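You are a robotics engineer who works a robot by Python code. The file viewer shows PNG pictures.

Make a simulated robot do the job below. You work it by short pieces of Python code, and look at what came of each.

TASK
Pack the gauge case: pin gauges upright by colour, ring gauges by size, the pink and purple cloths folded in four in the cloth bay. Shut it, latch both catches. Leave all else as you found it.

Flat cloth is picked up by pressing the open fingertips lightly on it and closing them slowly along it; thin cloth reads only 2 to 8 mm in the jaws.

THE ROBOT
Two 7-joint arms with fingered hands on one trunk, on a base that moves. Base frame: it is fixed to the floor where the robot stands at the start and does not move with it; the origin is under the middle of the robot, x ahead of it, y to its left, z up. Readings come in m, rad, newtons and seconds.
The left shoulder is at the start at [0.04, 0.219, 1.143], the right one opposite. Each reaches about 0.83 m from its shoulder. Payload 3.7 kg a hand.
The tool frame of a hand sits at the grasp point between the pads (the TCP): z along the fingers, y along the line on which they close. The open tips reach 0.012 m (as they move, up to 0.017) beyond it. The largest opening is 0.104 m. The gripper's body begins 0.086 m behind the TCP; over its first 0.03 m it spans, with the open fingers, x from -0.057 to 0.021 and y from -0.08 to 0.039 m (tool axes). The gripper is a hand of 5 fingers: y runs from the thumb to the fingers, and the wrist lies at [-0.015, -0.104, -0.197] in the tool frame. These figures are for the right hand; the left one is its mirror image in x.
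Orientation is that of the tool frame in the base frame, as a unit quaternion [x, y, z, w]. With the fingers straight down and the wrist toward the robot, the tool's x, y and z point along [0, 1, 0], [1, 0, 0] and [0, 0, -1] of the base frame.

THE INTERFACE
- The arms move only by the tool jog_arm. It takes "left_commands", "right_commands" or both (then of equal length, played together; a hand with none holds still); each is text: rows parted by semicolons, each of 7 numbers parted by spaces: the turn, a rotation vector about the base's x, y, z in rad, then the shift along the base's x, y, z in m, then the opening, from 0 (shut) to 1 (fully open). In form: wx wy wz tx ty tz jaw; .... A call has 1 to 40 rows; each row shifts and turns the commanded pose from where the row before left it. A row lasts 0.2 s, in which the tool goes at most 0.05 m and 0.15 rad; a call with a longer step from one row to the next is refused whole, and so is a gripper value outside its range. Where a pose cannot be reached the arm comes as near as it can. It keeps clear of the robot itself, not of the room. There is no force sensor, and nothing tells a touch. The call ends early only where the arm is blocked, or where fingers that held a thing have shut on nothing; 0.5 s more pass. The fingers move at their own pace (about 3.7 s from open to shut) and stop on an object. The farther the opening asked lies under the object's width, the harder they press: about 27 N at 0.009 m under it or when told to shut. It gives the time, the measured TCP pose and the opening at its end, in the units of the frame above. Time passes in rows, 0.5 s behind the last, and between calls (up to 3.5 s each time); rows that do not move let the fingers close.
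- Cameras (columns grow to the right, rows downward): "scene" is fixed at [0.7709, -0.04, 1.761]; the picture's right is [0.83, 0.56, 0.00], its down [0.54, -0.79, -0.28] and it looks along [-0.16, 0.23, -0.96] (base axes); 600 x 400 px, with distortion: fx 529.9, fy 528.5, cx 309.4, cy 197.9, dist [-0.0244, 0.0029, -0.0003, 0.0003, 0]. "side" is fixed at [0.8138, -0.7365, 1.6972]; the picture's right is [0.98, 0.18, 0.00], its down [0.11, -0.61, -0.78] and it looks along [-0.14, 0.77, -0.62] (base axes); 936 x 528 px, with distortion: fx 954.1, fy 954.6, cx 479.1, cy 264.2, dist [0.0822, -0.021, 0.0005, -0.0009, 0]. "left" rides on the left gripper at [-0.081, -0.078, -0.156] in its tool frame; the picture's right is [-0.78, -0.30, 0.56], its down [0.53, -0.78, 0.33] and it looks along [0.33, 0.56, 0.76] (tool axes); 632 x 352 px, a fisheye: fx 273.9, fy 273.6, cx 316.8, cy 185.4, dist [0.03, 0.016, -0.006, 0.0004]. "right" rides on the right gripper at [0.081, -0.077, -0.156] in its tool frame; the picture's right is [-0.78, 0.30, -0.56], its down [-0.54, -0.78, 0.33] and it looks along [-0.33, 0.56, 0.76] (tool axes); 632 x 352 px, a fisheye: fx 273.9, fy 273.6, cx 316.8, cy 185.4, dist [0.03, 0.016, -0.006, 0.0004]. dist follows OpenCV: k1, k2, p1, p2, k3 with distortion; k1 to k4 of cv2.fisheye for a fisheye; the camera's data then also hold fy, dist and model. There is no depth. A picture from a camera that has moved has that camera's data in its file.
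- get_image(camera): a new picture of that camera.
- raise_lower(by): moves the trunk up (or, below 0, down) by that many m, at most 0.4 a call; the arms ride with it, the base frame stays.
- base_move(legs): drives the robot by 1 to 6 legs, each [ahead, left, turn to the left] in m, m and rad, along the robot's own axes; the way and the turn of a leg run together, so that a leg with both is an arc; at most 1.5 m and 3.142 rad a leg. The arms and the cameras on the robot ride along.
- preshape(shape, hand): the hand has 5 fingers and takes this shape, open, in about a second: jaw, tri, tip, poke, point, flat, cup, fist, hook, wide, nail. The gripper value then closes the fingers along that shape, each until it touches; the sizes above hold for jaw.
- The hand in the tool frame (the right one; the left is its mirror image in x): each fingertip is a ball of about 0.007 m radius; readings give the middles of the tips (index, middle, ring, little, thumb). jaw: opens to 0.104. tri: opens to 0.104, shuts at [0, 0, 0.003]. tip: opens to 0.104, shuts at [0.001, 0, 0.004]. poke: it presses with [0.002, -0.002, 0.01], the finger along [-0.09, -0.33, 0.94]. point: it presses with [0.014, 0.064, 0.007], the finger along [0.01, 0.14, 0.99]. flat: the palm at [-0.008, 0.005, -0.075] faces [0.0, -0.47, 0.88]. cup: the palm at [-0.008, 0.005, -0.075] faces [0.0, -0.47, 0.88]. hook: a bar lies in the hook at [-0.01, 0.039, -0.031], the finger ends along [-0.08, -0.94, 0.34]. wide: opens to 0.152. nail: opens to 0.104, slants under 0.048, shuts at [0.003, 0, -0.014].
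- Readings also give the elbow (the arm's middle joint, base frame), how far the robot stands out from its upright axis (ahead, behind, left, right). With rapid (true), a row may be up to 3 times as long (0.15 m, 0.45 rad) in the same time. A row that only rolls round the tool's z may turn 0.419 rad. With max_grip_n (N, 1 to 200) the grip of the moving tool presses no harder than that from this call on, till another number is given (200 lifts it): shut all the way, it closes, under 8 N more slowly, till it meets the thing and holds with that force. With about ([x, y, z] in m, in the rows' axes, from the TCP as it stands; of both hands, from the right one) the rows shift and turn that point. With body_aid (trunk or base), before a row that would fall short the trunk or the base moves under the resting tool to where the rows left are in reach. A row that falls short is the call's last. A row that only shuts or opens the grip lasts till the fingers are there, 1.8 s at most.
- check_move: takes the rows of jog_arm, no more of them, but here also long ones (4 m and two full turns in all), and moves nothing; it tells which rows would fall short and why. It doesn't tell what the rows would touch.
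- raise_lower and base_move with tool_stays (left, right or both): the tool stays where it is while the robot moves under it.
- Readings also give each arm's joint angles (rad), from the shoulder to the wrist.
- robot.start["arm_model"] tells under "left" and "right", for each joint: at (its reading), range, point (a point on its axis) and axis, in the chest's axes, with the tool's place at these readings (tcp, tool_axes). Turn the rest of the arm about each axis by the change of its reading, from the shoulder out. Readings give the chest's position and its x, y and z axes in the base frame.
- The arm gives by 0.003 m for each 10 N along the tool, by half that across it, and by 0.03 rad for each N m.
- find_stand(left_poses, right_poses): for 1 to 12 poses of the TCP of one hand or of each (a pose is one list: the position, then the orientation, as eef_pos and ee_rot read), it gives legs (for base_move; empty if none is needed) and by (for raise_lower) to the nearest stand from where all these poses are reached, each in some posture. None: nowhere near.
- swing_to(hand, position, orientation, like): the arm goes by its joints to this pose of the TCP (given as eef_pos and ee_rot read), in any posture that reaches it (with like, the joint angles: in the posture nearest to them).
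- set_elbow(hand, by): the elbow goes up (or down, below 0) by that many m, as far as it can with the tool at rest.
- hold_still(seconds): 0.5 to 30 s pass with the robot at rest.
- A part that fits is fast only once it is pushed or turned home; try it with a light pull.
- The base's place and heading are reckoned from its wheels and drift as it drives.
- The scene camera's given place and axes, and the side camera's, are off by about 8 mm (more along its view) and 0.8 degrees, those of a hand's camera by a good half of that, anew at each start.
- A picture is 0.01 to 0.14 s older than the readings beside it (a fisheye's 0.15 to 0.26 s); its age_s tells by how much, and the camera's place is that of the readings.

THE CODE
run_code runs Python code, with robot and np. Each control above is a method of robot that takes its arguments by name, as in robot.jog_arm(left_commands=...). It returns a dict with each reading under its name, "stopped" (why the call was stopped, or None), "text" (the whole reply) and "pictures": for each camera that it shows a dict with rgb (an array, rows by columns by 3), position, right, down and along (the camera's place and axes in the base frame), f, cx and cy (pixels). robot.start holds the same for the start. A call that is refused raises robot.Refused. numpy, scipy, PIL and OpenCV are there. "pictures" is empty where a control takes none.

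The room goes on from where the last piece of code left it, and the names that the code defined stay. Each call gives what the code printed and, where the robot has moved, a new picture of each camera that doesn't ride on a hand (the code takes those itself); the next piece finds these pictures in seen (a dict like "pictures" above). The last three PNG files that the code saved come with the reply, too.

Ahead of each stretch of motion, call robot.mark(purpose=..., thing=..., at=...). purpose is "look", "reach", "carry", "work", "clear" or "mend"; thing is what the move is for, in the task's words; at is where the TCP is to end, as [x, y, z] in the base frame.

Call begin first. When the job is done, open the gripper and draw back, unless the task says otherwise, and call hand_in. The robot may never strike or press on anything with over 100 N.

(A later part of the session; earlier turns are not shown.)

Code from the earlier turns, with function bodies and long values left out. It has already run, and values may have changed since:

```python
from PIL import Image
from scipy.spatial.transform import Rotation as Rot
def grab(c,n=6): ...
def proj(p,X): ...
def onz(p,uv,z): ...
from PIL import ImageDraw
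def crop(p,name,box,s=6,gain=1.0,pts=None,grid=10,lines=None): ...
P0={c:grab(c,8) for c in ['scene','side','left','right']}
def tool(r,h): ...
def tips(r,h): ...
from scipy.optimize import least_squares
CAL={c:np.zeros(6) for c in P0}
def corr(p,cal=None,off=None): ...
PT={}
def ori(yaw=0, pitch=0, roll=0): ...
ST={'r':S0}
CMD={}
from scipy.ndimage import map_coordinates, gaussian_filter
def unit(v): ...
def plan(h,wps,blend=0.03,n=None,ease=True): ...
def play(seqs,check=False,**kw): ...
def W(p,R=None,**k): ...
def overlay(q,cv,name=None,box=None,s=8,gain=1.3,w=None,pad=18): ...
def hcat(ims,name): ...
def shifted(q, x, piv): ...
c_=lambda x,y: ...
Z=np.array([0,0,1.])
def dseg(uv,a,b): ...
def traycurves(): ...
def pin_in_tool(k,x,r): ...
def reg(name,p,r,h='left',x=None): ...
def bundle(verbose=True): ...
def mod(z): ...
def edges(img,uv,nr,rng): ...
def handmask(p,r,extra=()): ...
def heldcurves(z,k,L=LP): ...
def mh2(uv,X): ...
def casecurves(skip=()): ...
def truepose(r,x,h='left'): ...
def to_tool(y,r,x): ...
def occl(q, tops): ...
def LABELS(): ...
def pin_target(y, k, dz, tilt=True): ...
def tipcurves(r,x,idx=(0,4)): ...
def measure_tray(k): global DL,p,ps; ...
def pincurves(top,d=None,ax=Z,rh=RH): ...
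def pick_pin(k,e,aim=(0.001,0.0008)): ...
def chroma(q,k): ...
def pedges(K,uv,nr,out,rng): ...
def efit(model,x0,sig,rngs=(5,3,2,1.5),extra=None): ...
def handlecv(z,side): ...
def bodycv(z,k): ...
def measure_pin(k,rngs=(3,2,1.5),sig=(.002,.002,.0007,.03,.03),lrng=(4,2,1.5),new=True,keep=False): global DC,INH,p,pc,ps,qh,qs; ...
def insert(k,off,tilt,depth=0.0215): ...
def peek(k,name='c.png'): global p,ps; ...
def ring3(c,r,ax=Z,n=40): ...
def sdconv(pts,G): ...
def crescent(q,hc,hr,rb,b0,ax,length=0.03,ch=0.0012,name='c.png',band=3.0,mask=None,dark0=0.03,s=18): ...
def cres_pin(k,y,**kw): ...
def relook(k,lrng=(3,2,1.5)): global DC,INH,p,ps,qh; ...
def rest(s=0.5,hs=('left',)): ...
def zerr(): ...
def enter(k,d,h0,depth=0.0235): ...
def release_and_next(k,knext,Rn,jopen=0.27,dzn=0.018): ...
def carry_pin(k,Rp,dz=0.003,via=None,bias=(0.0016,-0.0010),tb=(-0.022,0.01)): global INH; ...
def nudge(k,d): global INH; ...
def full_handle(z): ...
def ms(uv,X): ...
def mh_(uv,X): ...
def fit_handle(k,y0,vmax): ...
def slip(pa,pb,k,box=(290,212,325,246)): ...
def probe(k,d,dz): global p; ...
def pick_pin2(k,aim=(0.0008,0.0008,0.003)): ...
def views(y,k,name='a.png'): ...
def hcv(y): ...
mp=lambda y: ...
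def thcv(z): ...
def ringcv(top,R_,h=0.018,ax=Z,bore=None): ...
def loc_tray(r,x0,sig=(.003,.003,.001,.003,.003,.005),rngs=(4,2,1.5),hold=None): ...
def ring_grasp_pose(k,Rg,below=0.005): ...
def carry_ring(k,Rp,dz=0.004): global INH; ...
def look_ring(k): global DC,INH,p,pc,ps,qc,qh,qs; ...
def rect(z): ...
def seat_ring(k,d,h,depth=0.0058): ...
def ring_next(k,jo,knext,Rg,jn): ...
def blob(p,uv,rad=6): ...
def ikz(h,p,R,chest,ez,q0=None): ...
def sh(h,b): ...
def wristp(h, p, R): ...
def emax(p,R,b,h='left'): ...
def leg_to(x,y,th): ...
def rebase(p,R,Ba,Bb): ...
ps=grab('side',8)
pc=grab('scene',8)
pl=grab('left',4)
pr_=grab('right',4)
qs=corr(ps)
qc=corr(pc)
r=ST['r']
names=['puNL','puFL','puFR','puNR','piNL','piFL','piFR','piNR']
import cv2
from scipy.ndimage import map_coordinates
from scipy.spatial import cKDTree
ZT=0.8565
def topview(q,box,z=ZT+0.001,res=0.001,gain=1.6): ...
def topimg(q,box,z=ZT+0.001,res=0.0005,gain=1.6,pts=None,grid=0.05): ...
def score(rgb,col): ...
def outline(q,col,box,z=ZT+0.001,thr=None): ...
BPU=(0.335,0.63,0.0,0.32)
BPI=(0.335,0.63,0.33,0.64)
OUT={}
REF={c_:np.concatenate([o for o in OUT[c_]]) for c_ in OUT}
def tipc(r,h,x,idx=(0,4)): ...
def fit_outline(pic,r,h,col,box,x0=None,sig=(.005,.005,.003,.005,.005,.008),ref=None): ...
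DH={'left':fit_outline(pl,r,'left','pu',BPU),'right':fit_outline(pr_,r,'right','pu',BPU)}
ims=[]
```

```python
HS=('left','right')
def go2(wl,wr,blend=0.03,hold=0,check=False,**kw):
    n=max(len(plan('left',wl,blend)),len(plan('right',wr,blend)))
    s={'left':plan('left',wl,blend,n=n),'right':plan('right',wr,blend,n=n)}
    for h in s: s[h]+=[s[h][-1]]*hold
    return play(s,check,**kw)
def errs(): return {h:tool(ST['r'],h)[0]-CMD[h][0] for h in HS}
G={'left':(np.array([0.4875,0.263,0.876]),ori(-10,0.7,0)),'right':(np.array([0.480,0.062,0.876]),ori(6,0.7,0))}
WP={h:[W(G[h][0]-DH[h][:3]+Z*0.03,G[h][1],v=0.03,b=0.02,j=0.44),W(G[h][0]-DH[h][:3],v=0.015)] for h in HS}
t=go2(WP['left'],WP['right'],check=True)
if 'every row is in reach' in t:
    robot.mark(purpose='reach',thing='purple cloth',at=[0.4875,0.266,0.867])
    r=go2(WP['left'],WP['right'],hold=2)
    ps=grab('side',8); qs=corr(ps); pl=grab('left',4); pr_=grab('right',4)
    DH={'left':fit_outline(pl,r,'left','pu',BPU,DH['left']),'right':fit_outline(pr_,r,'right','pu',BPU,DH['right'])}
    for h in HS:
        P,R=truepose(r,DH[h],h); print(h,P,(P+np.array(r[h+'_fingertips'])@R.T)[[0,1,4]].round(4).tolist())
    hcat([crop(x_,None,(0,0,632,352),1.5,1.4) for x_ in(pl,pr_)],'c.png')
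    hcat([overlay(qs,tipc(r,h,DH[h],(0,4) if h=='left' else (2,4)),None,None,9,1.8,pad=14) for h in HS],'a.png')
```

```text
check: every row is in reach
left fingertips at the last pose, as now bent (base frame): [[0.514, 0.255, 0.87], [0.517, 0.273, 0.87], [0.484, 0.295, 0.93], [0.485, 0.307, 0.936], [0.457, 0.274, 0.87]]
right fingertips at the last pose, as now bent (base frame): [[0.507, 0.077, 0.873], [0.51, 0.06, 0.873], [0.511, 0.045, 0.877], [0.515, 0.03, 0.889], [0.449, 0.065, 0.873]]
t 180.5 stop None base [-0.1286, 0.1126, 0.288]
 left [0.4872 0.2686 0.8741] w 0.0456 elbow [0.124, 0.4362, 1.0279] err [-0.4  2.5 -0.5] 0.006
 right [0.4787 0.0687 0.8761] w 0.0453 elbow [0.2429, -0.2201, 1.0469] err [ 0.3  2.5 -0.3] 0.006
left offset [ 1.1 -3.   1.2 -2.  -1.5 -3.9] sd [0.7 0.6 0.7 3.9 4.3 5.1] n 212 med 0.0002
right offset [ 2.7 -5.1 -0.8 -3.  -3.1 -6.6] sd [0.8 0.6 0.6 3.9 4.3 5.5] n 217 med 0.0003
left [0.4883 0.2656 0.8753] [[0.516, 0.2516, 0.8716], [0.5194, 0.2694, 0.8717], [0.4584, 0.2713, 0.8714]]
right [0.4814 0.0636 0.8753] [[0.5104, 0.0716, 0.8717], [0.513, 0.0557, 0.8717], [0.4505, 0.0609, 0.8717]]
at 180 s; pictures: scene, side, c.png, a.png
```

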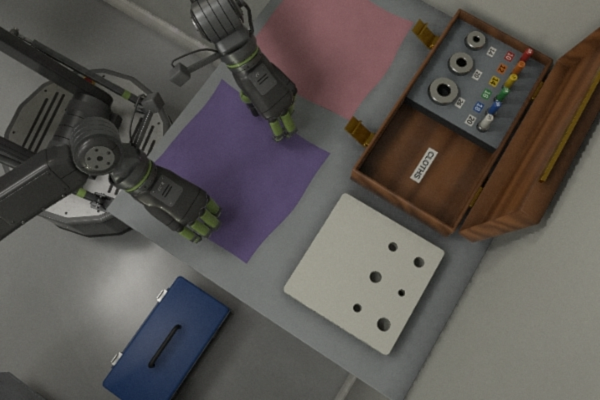

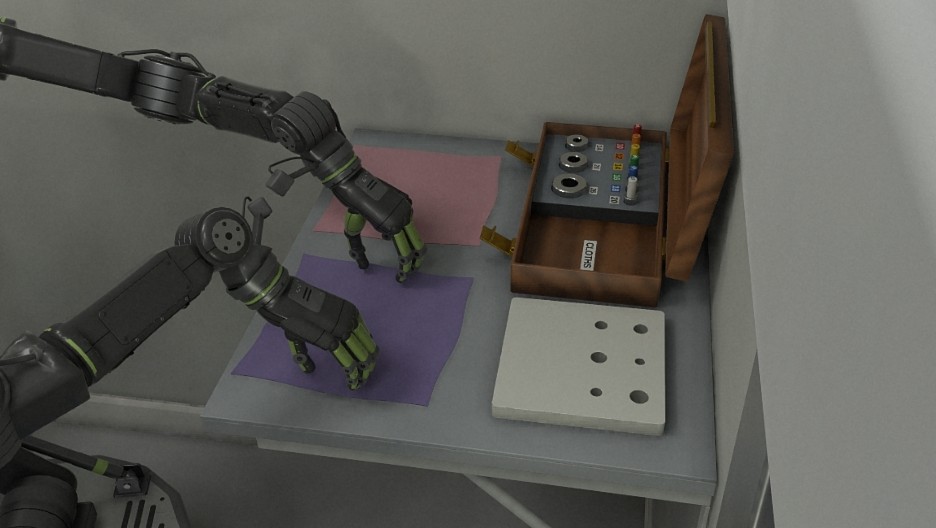

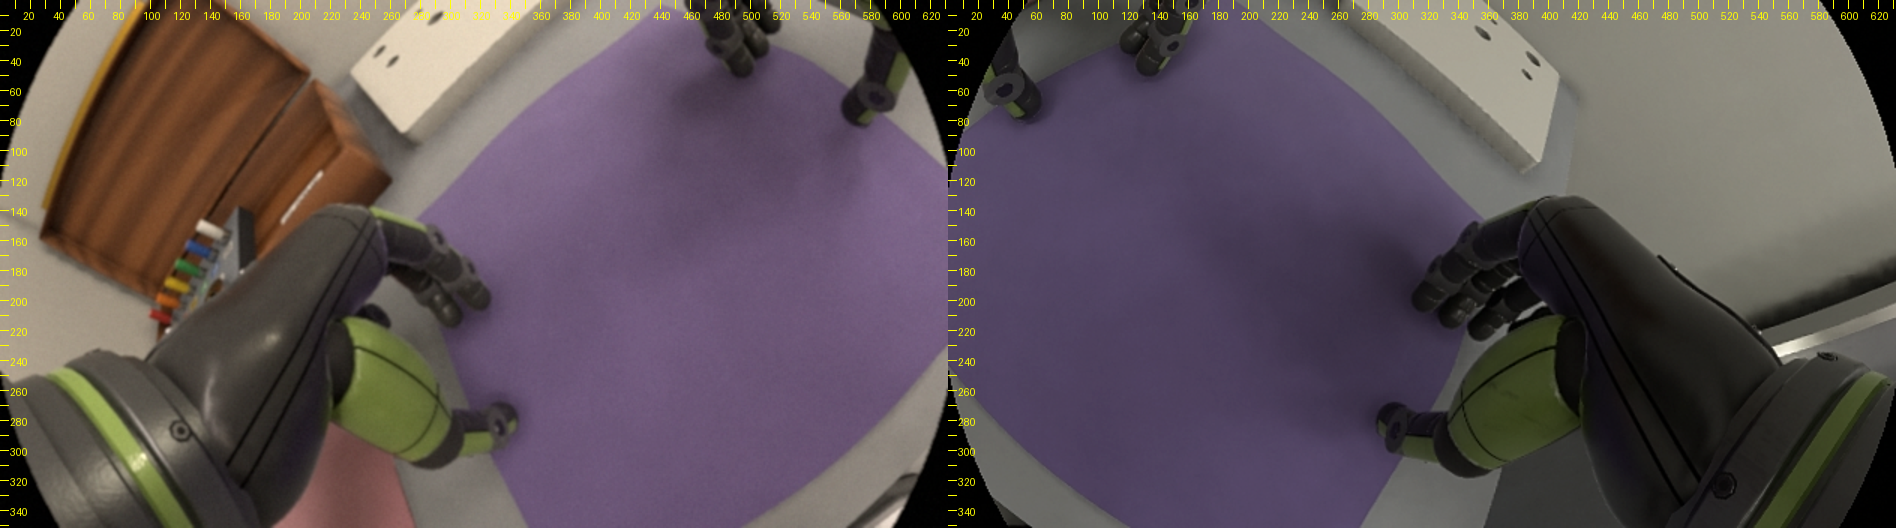

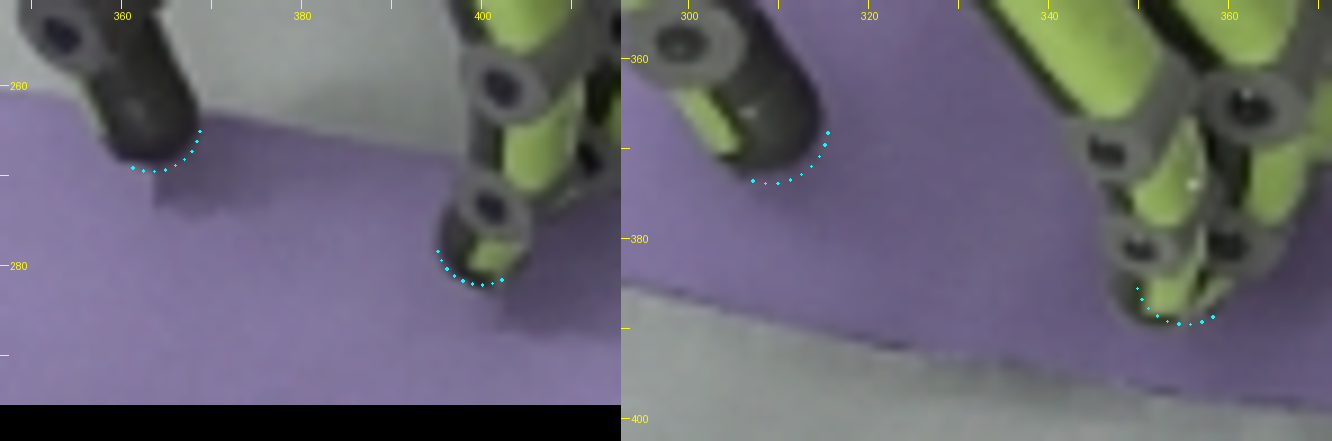

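```python
E0=errs()
def down(dl,dr,v=0.003,xy=None,hold=1):
    xy=xy or {h:np.zeros(2) for h in HS}
    r=go2([W(CMD['left'][0]+np.r_[xy['left'],-dl],v=v)],[W(CMD['right'][0]+np.r_[xy['right'],-dr],v=v)],hold=hold)
    e=errs(); print('load mm',{h:((e[h]-E0[h])*1000).round(1).tolist() for h in HS}); return r
robot.mark(purpose='reach',thing='purple cloth',at=[0.4865,0.266,0.866])
r=down(0.0085,0.0085,xy={'left':np.array([-0.001,-0.002]),'right':np.array([-0.0012,-0.001])})
for h in HS: print(r[h+'_fingertips'])
ps=grab('side',8); qs=corr(ps); crop(ps,'a.png',(270,235,430,410),7,1.9)
```

```text
t 181.6 stop None base [-0.1285, 0.1126, 0.288]
 left [0.4858 0.2674 0.8671] w 0.0456 elbow [0.1231, 0.4349, 1.0249] err [-0.8  3.3  1. ] 0.006
 right [0.4779 0.0674 0.8689] w 0.0455 elbow [0.241, -0.2209, 1.0441] err [0.7 2.2 1. ] 0.006
load mm {'left': [-0.4, 0.8, 1.5], 'right': [0.4, -0.3, 1.3]}
[[-0.0088, 0.0298, 0.0039], [0.0093, 0.0299, 0.0038], [0.0245, -0.0065, -0.0556], [0.0371, -0.0081, -0.0623], [0.0019, -0.0314, 0.0034]]
[[0.0053, 0.0296, 0.0041], [-0.0108, 0.0307, 0.0041], [-0.0272, 0.0317, -0.0005], [-0.042, 0.0337, -0.0124], [0.0002, -0.0311, 0.0031]]
at 182 s; pictures: scene, side, a.png
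```

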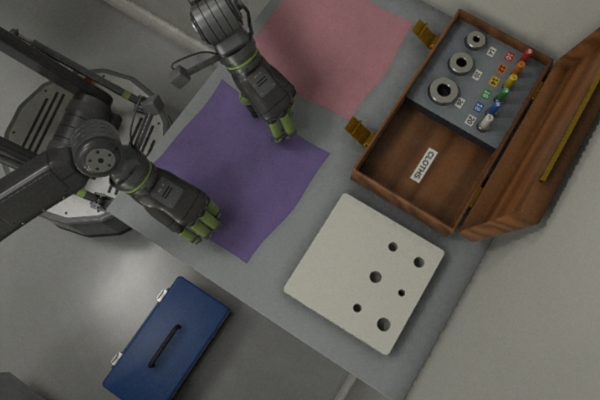

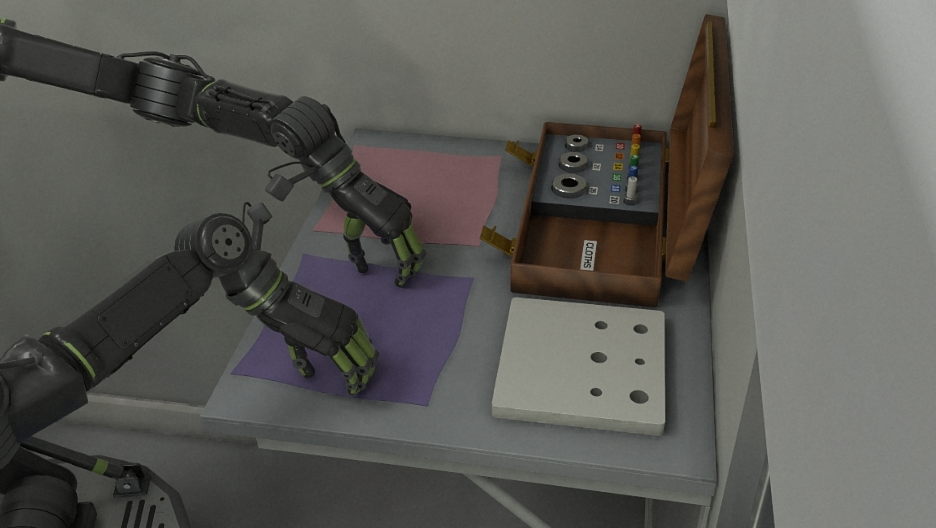

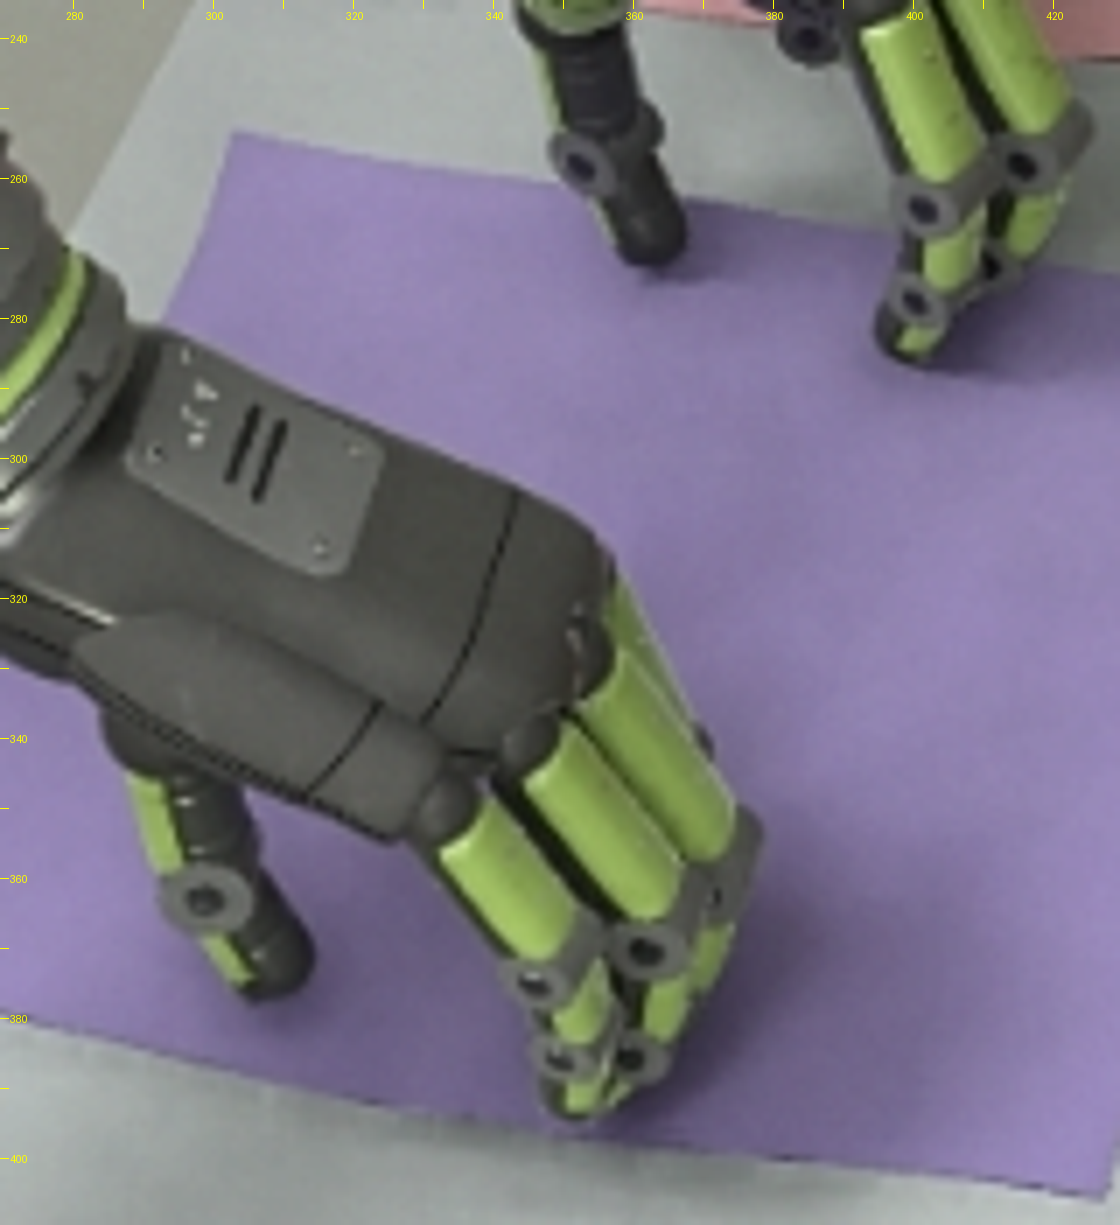

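```python
def pinch(hs,j0,F=15):
    js=list(np.arange(j0-0.035,0.13,-0.035))+[0.0]
    r=play({h:[(CMD[h][0],CMD[h][1],float(j)) for j in js] for h in hs},max_grip_n=F)
    for h in hs: print(r[h+'_fingertips'])
    return r
robot.mark(purpose='work',thing='purple cloth',at=[0.4865,0.266,0.866])
r=pinch(HS,0.44); e=errs(); print({h:((e[h]-E0[h])*1000).round(1).tolist() for h in HS})
ps=grab('side',8); qs=corr(ps); pl=grab('left',4); pr_=grab('right',4)
crop(ps,'a.png',(220,225,490,420),5,1.9); hcat([crop(x_,None,(0,0,632,352),1.5,1.6) for x_ in(pl,pr_)],'c.png')
```

```text
t 186.5 stop None base [-0.1285, 0.1126, 0.288]
 left [0.4861 0.2674 0.8664] w 0.0035 elbow [0.1229, 0.435, 1.0241] err [-0.5  3.3  0.3] 0.005
 right [0.4775 0.067  0.8686] w 0.0000 elbow [0.241, -0.2221, 1.044] err [0.3 1.8 0.7] 0.006
[[-0.0087, 0.006, 0.0028], [0.0093, 0.0034, 0.0015], [0.0249, -0.0035, -0.0649], [0.0371, -0.0055, -0.0699], [-0.001, 0.0001, -0.0004]]
[[0.0009, 0.0061, 0.0049], [-0.0102, 0.0009, 0.004], [-0.0267, -0.0016, 0.0007], [-0.0414, 0.002, -0.0115], [-0.0019, -0.0039, 0.0036]]
{'left': [-0.1, 0.8, 0.8], 'right': [-0.0, -0.7, 1.0]}
at 187 s; pictures: scene, side, a.png, c.png
```

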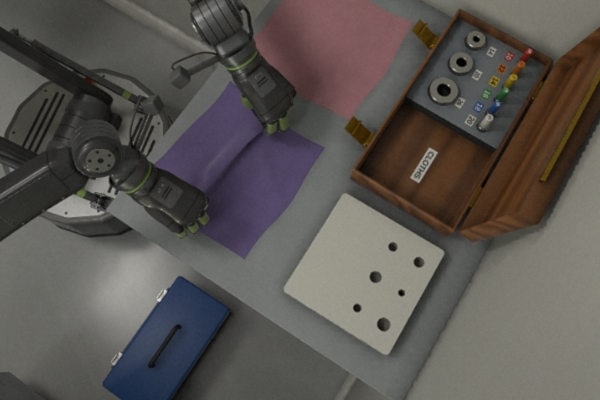

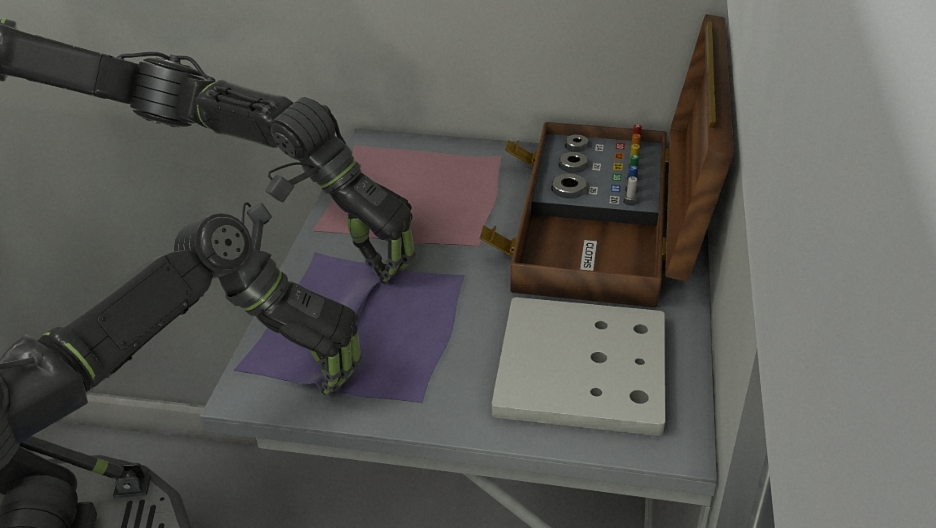

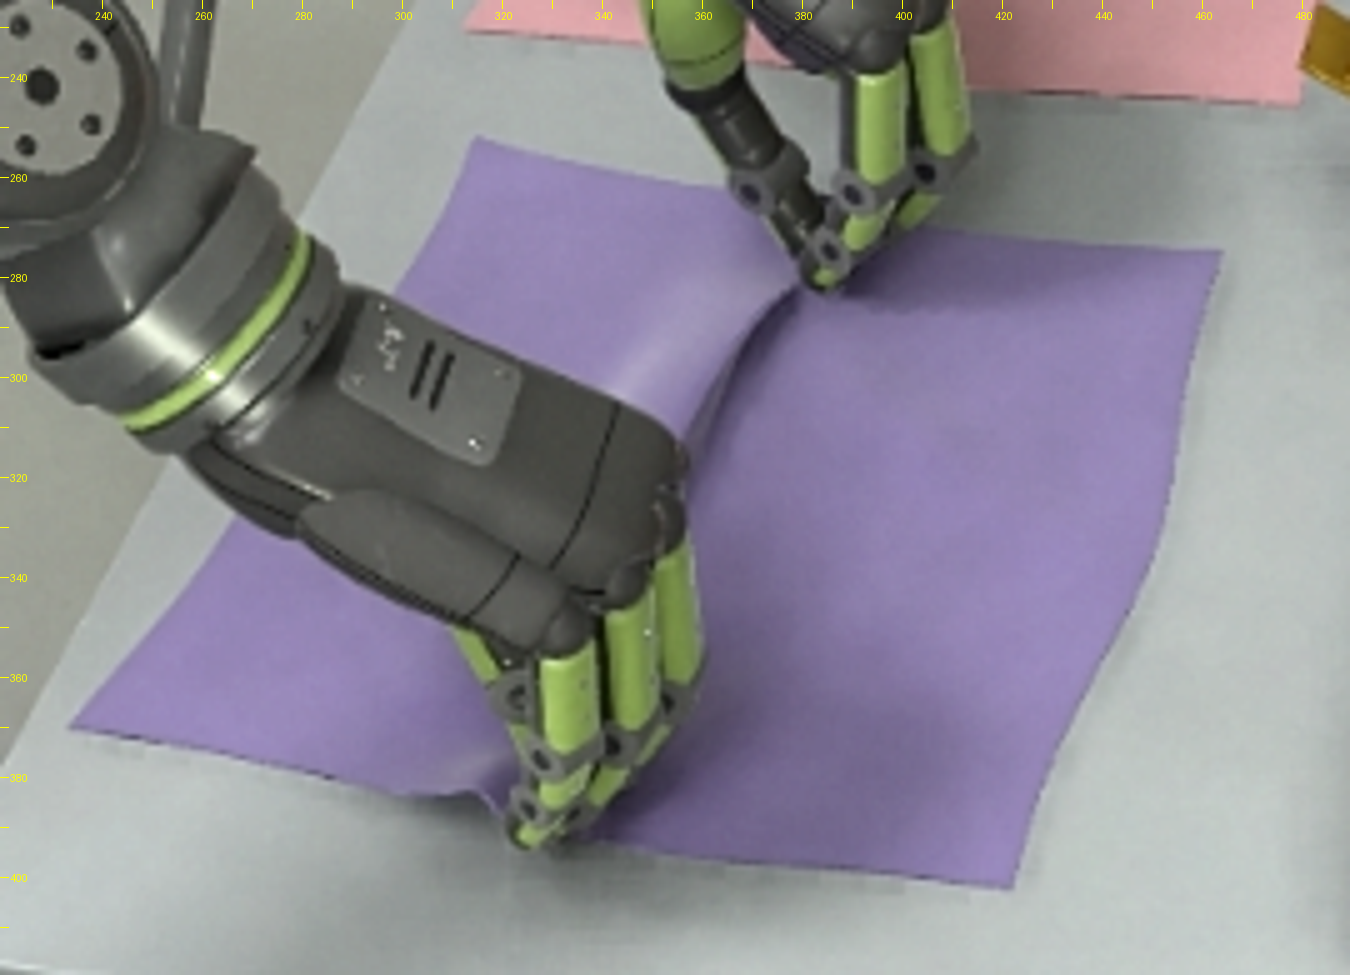

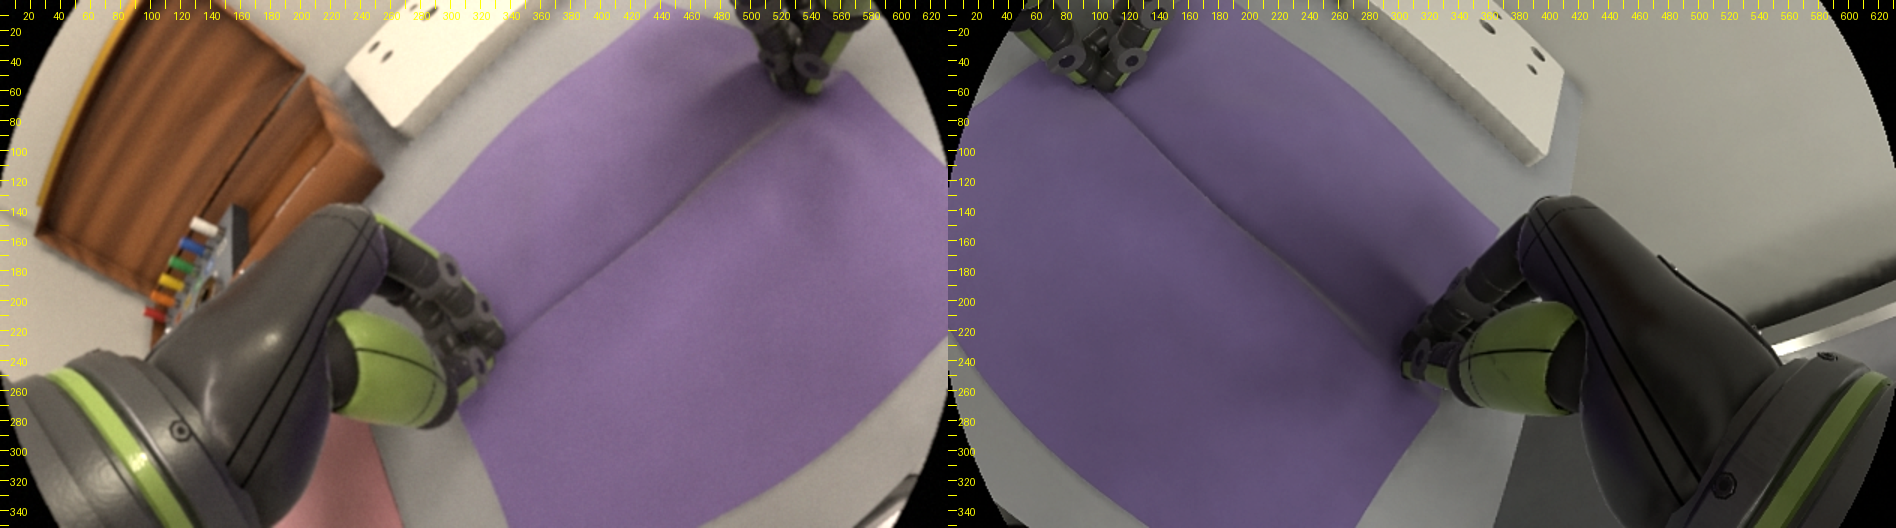

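```python
pl=grab('left',8); pr_=grab('right',8); pc=grab('scene',8); qc=corr(pc)
hcat([crop(pl,None,(280,180,380,290),8,2.2),crop(pr_,None,(255,185,355,295),8,2.8)],'a.png')
hcat([crop(pl,None,(480,10,590,100),8,2.4),crop(pr_,None,(45,10,155,100),8,3.0)],'b.png')
hcat([topimg(qs,(0.33,0.64,0.0,0.32),res=0.0004,pts=REF['pu'][::6],gain=1.9),topimg(qc,(0.33,0.64,0.0,0.32),res=0.0004,gain=1.6,pts=REF['pu'][::6])],'c.png')
```

```text
at 187 s; pictures: a.png, b.png, c.png
```

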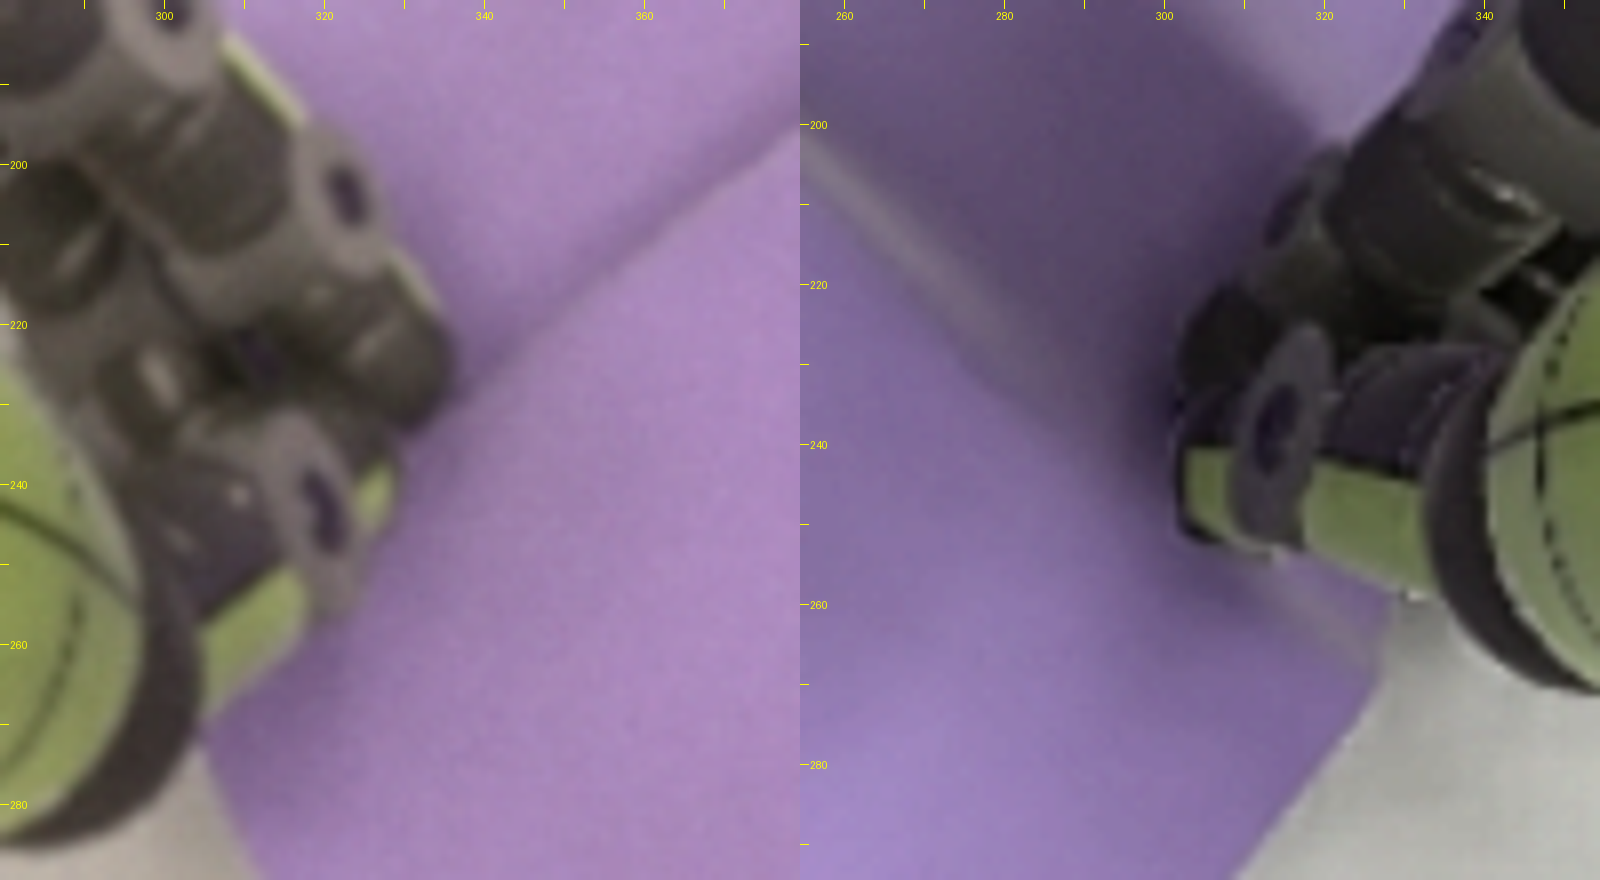

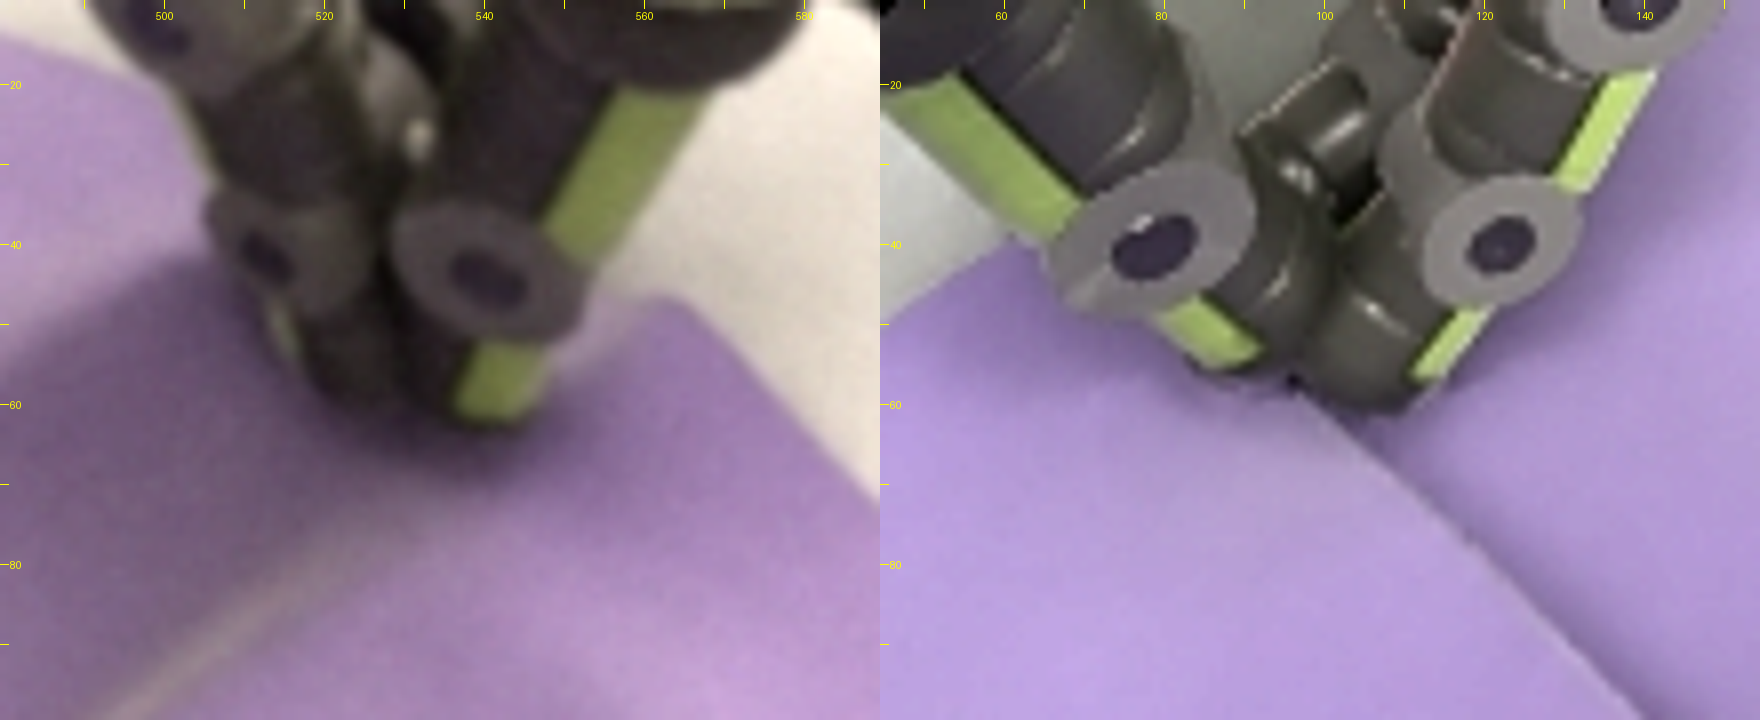

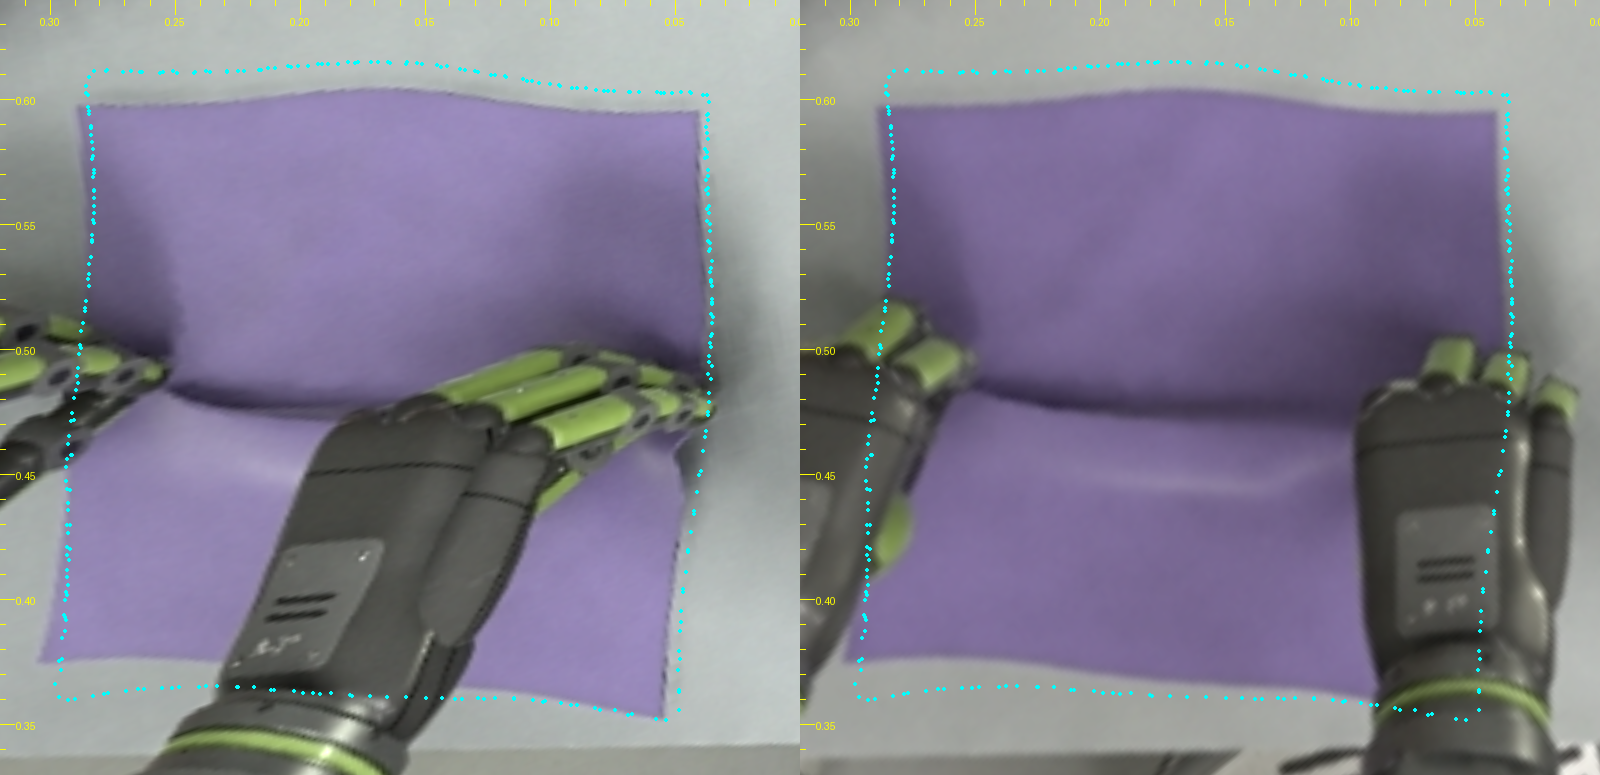

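```python
robot.mark(purpose='mend',thing='purple cloth',at=[0.477,0.07,0.876])
cl,cr=CMD['left'][0].copy(),CMD['right'][0].copy(); Rr2=ori(6,1.3,0)
r=play({'left':[(cl+Z*z,CMD['left'][1],0.0) for z in(0.005,0.010,0.012,0.012)],
        'right':[(cr+Z*0.007,CMD['right'][1],0.0),(cr+Z*0.014,CMD['right'][1],0.0),(cr+[-0.001,0.003,0.016],Rr2,0.66),(cr+[-0.001,0.003,0.016],Rr2,0.66)]})
for h in HS: print(r[h+'_fingertips'])
ps=grab('side',8); qs=corr(ps); pl=grab('left',4); pr_=grab('right',4)
crop(ps,'a.png',(220,225,490,420),5,1.9); hcat([crop(pl,None,(280,180,380,290),8,2.2),crop(pr_,None,(45,10,155,100),8,3.0)],'b.png')
```

```text
t 187.9 stop stopped in row 4 (left hand): the held thing left the tool; the commanded pose is now the measured one base [-0.1285, 0.1126, 0.288]
 left [0.4864 0.267  0.8778] w 0.0000 elbow [0.125, 0.4349, 1.029] err [-0.2  2.9 -0.3] 0.005
 right [0.4765 0.0696 0.884 ] w 0.0649 elbow [0.2431, -0.2209, 1.05] err [0.3 1.4 0.1] 0.003
time: 187.9
left_eef_pos: [0.4864, 0.267, 0.8778]
left_ee_rot: [0.766, 0.643, 0.002, 0.003]
left_width: 0.0
left_shape: tri
left_fingertips: [[-0.0089, 0.0052, 0.0043], [0.0092, 0.0041, 0.0022], [0.0256, -0.0067, -0.0583], [0.0352, -0.0077, -0.0657], [0.0001, -0.0032, 0.0023]]
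left_joint angles: [1.171, 0.108, -1.056, 1.103, 0.757, -1.157, 0.393]
left_elbow: [0.125, 0.4349, 1.029]
right_eef_pos: [0.4765, 0.0696, 0.884]
right_ee_rot: [0.67, 0.742, 0.008, 0.008]
right_width: 0.0649
right_shape: jaw
right_fingertips: [[0.0056, 0.0386, 0.0042], [-0.0108, 0.0408, 0.004], [-0.0279, 0.0409, 0.0004], [-0.0431, 0.0427, -0.0122], [0.0003, -0.0409, 0.0034]]
right_joint angles: [1.143, 0.77, -1.19, 1.758, -2.456, 1.388, -2.023]
right_elbow: [0.2431, -0.2209, 1.05]
left joints allow a turn about the tool's z of: [0.873, -1.222]
right joints allow a turn about the tool's z of: [2.269, -0.698]
trunk travel left (down, up): [-0.38, 0.091]
robot x, y, heading: [-0.1285, 0.1126, 0.288]
stands out: [0.69, 0.36, 0.31, 0.5]
chest position: [-0.1261, 0.1126, 1.1423]
chest axes: [[0.9582, 0.286, -0.0029], [-0.286, 0.9582, 0.0012], [0.0032, -0.0003, 1.0]]
stopped in row 4 (left hand): the held thing left the tool; the commanded pose is now the measured one
[[-0.0089, 0.0052, 0.0043], [0.0092, 0.0041, 0.0022], [0.0256, -0.0067, -0.0583], [0.0352, -0.0077, -0.0657], [0.0001, -0.0032, 0.0023]]
[[0.0056, 0.0386, 0.0042], [-0.0108, 0.0408, 0.004], [-0.0279, 0.0409, 0.0004], [-0.0431, 0.0427, -0.0122], [0.0003, -0.0409, 0.0034]]
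at 188 s; pictures: scene, side, a.png, b.png
```

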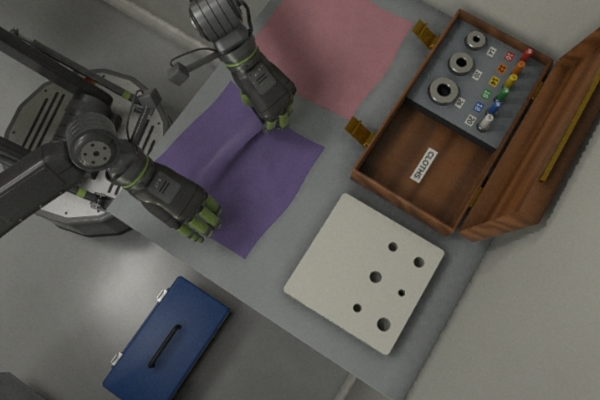

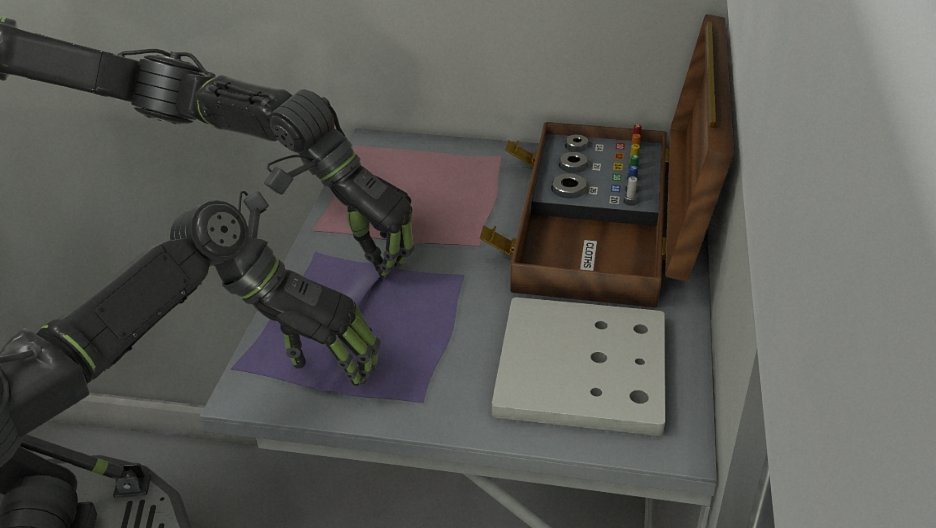

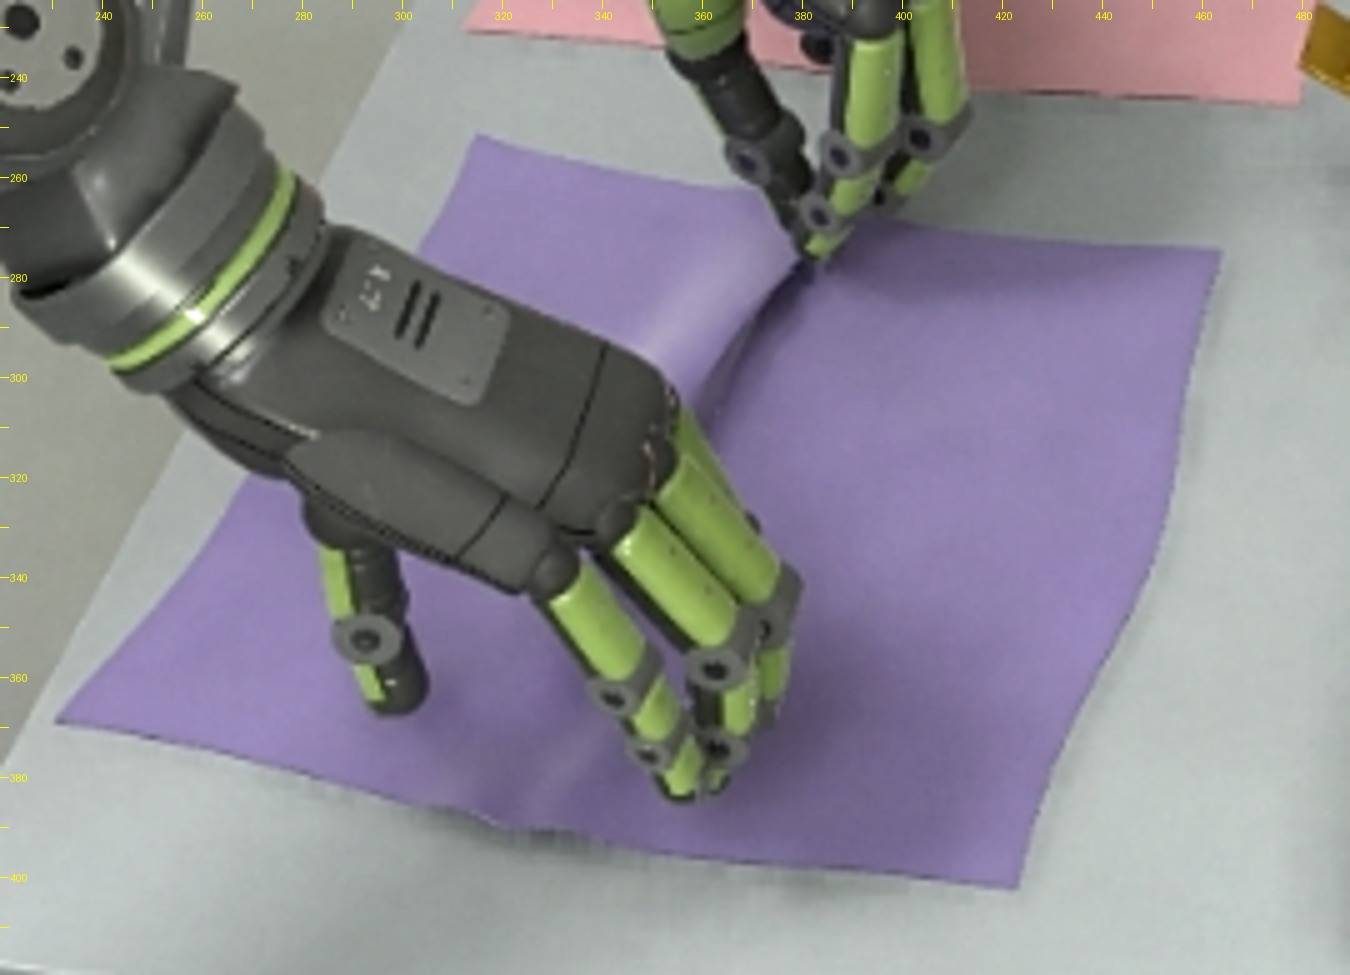

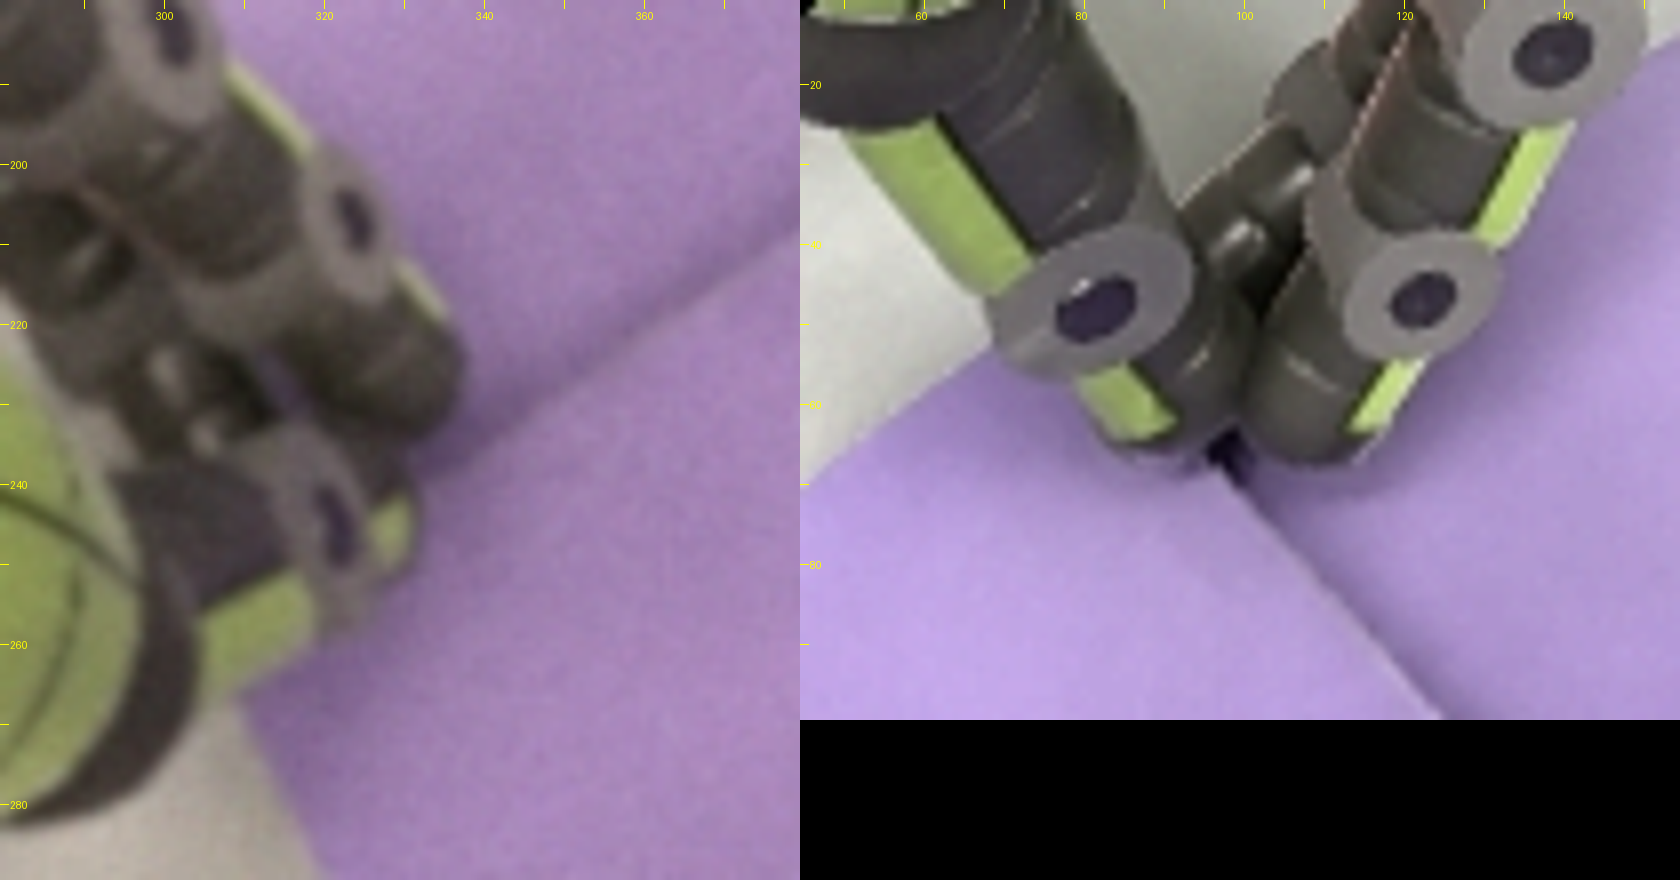

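```python
def rerr(): return {h:Rot.from_matrix(CMD[h][1].T@tool(ST['r'],h)[1]).as_rotvec() for h in HS}
def loads(hs=HS):
    e=errs(); re=rerr()
    for h in hs: print('  ',h,'load mm',((e[h]-E0[h])*1000).round(1),'tool rot mrad',((re[h]-RE0[h])*1000).round(1),'tips',[ST['r'][h+'_fingertips'][i] for i in(0,1,4)])
robot.mark(purpose='mend',thing='purple cloth',at=[0.486,0.264,0.866])
cl,cr=CMD['left'][0].copy(),CMD['right'][0].copy()
TL=np.array([0.486,0.2635,0.873]); TR=np.array([0.473,0.0715,0.875])
r=play({'left':[(cl+Z*0.002,ori(-10,0.7,0),0.4),(cl+Z*0.002,ori(-10,0.7,0),0.8),((cl+TL)/2,ori(-10,0.7,0),0.8),(TL,ori(-10,0.7,0),0.8),(TL,ori(-10,0.7,0),0.8)],
        'right':[(cr,Rr2,0.8),(cr,Rr2,0.8),((cr+TR)/2,Rr2,0.8),(TR,Rr2,0.8),(TR,Rr2,0.8)]})
E0=errs(); RE0=rerr(); loads()
go2([W(CMD['left'][0]-Z*0.0085,v=0.003)],[W(CMD['right'][0]-Z*0.009,v=0.003)],hold=1); loads()
ps=grab('side',8); qs=corr(ps); crop(ps,'a.png',(220,225,490,420),5,1.9)
```

```text
t 189.8 stop None base [-0.1285, 0.1126, 0.288]
 left [0.4859 0.2634 0.8732] w 0.0828 elbow [0.1249, 0.4329, 1.0259] err [-0.1 -0.1  0.2] 0.006
 right [0.4727 0.0717 0.8752] w 0.0830 elbow [0.242, -0.221, 1.0459] err [-0.3  0.2  0.2] 0.003
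   left load mm [0. 0. 0.] tool rot mrad [0. 0. 0.] tips [[-0.0094, 0.0485, 0.004], [0.0092, 0.0483, 0.004], [0.0006, -0.0499, 0.0033]]
   right load mm [0. 0. 0.] tool rot mrad [0. 0. 0.] tips [[0.0048, 0.0485, 0.0044], [-0.011, 0.0488, 0.0044], [-0.0002, -0.0504, 0.0029]]
t 190.9 stop None base [-0.1285, 0.1126, 0.288]
 left [0.4855 0.2635 0.8671] w 0.0825 elbow [0.1241, 0.432, 1.024] err [-0.5  0.   2.6] 0.006
 right [0.4726 0.0715 0.8689] w 0.0828 elbow [0.241, -0.22, 1.0441] err [-0.4  0.   2.9] 0.004
   left load mm [-0.4  0.1  2.4] tool rot mrad [0. 0. 0.] tips [[-0.0094, 0.0485, 0.004], [0.0088, 0.0496, 0.0049], [0.0006, -0.0499, 0.0033]]
   right load mm [-0.1 -0.2  2.7] tool rot mrad [2.7 3.  0. ] tips [[0.0048, 0.0485, 0.0044], [-0.011, 0.0488, 0.0044], [-0.0002, -0.0504, 0.0029]]
at 191 s; pictures: scene, side, a.png
```

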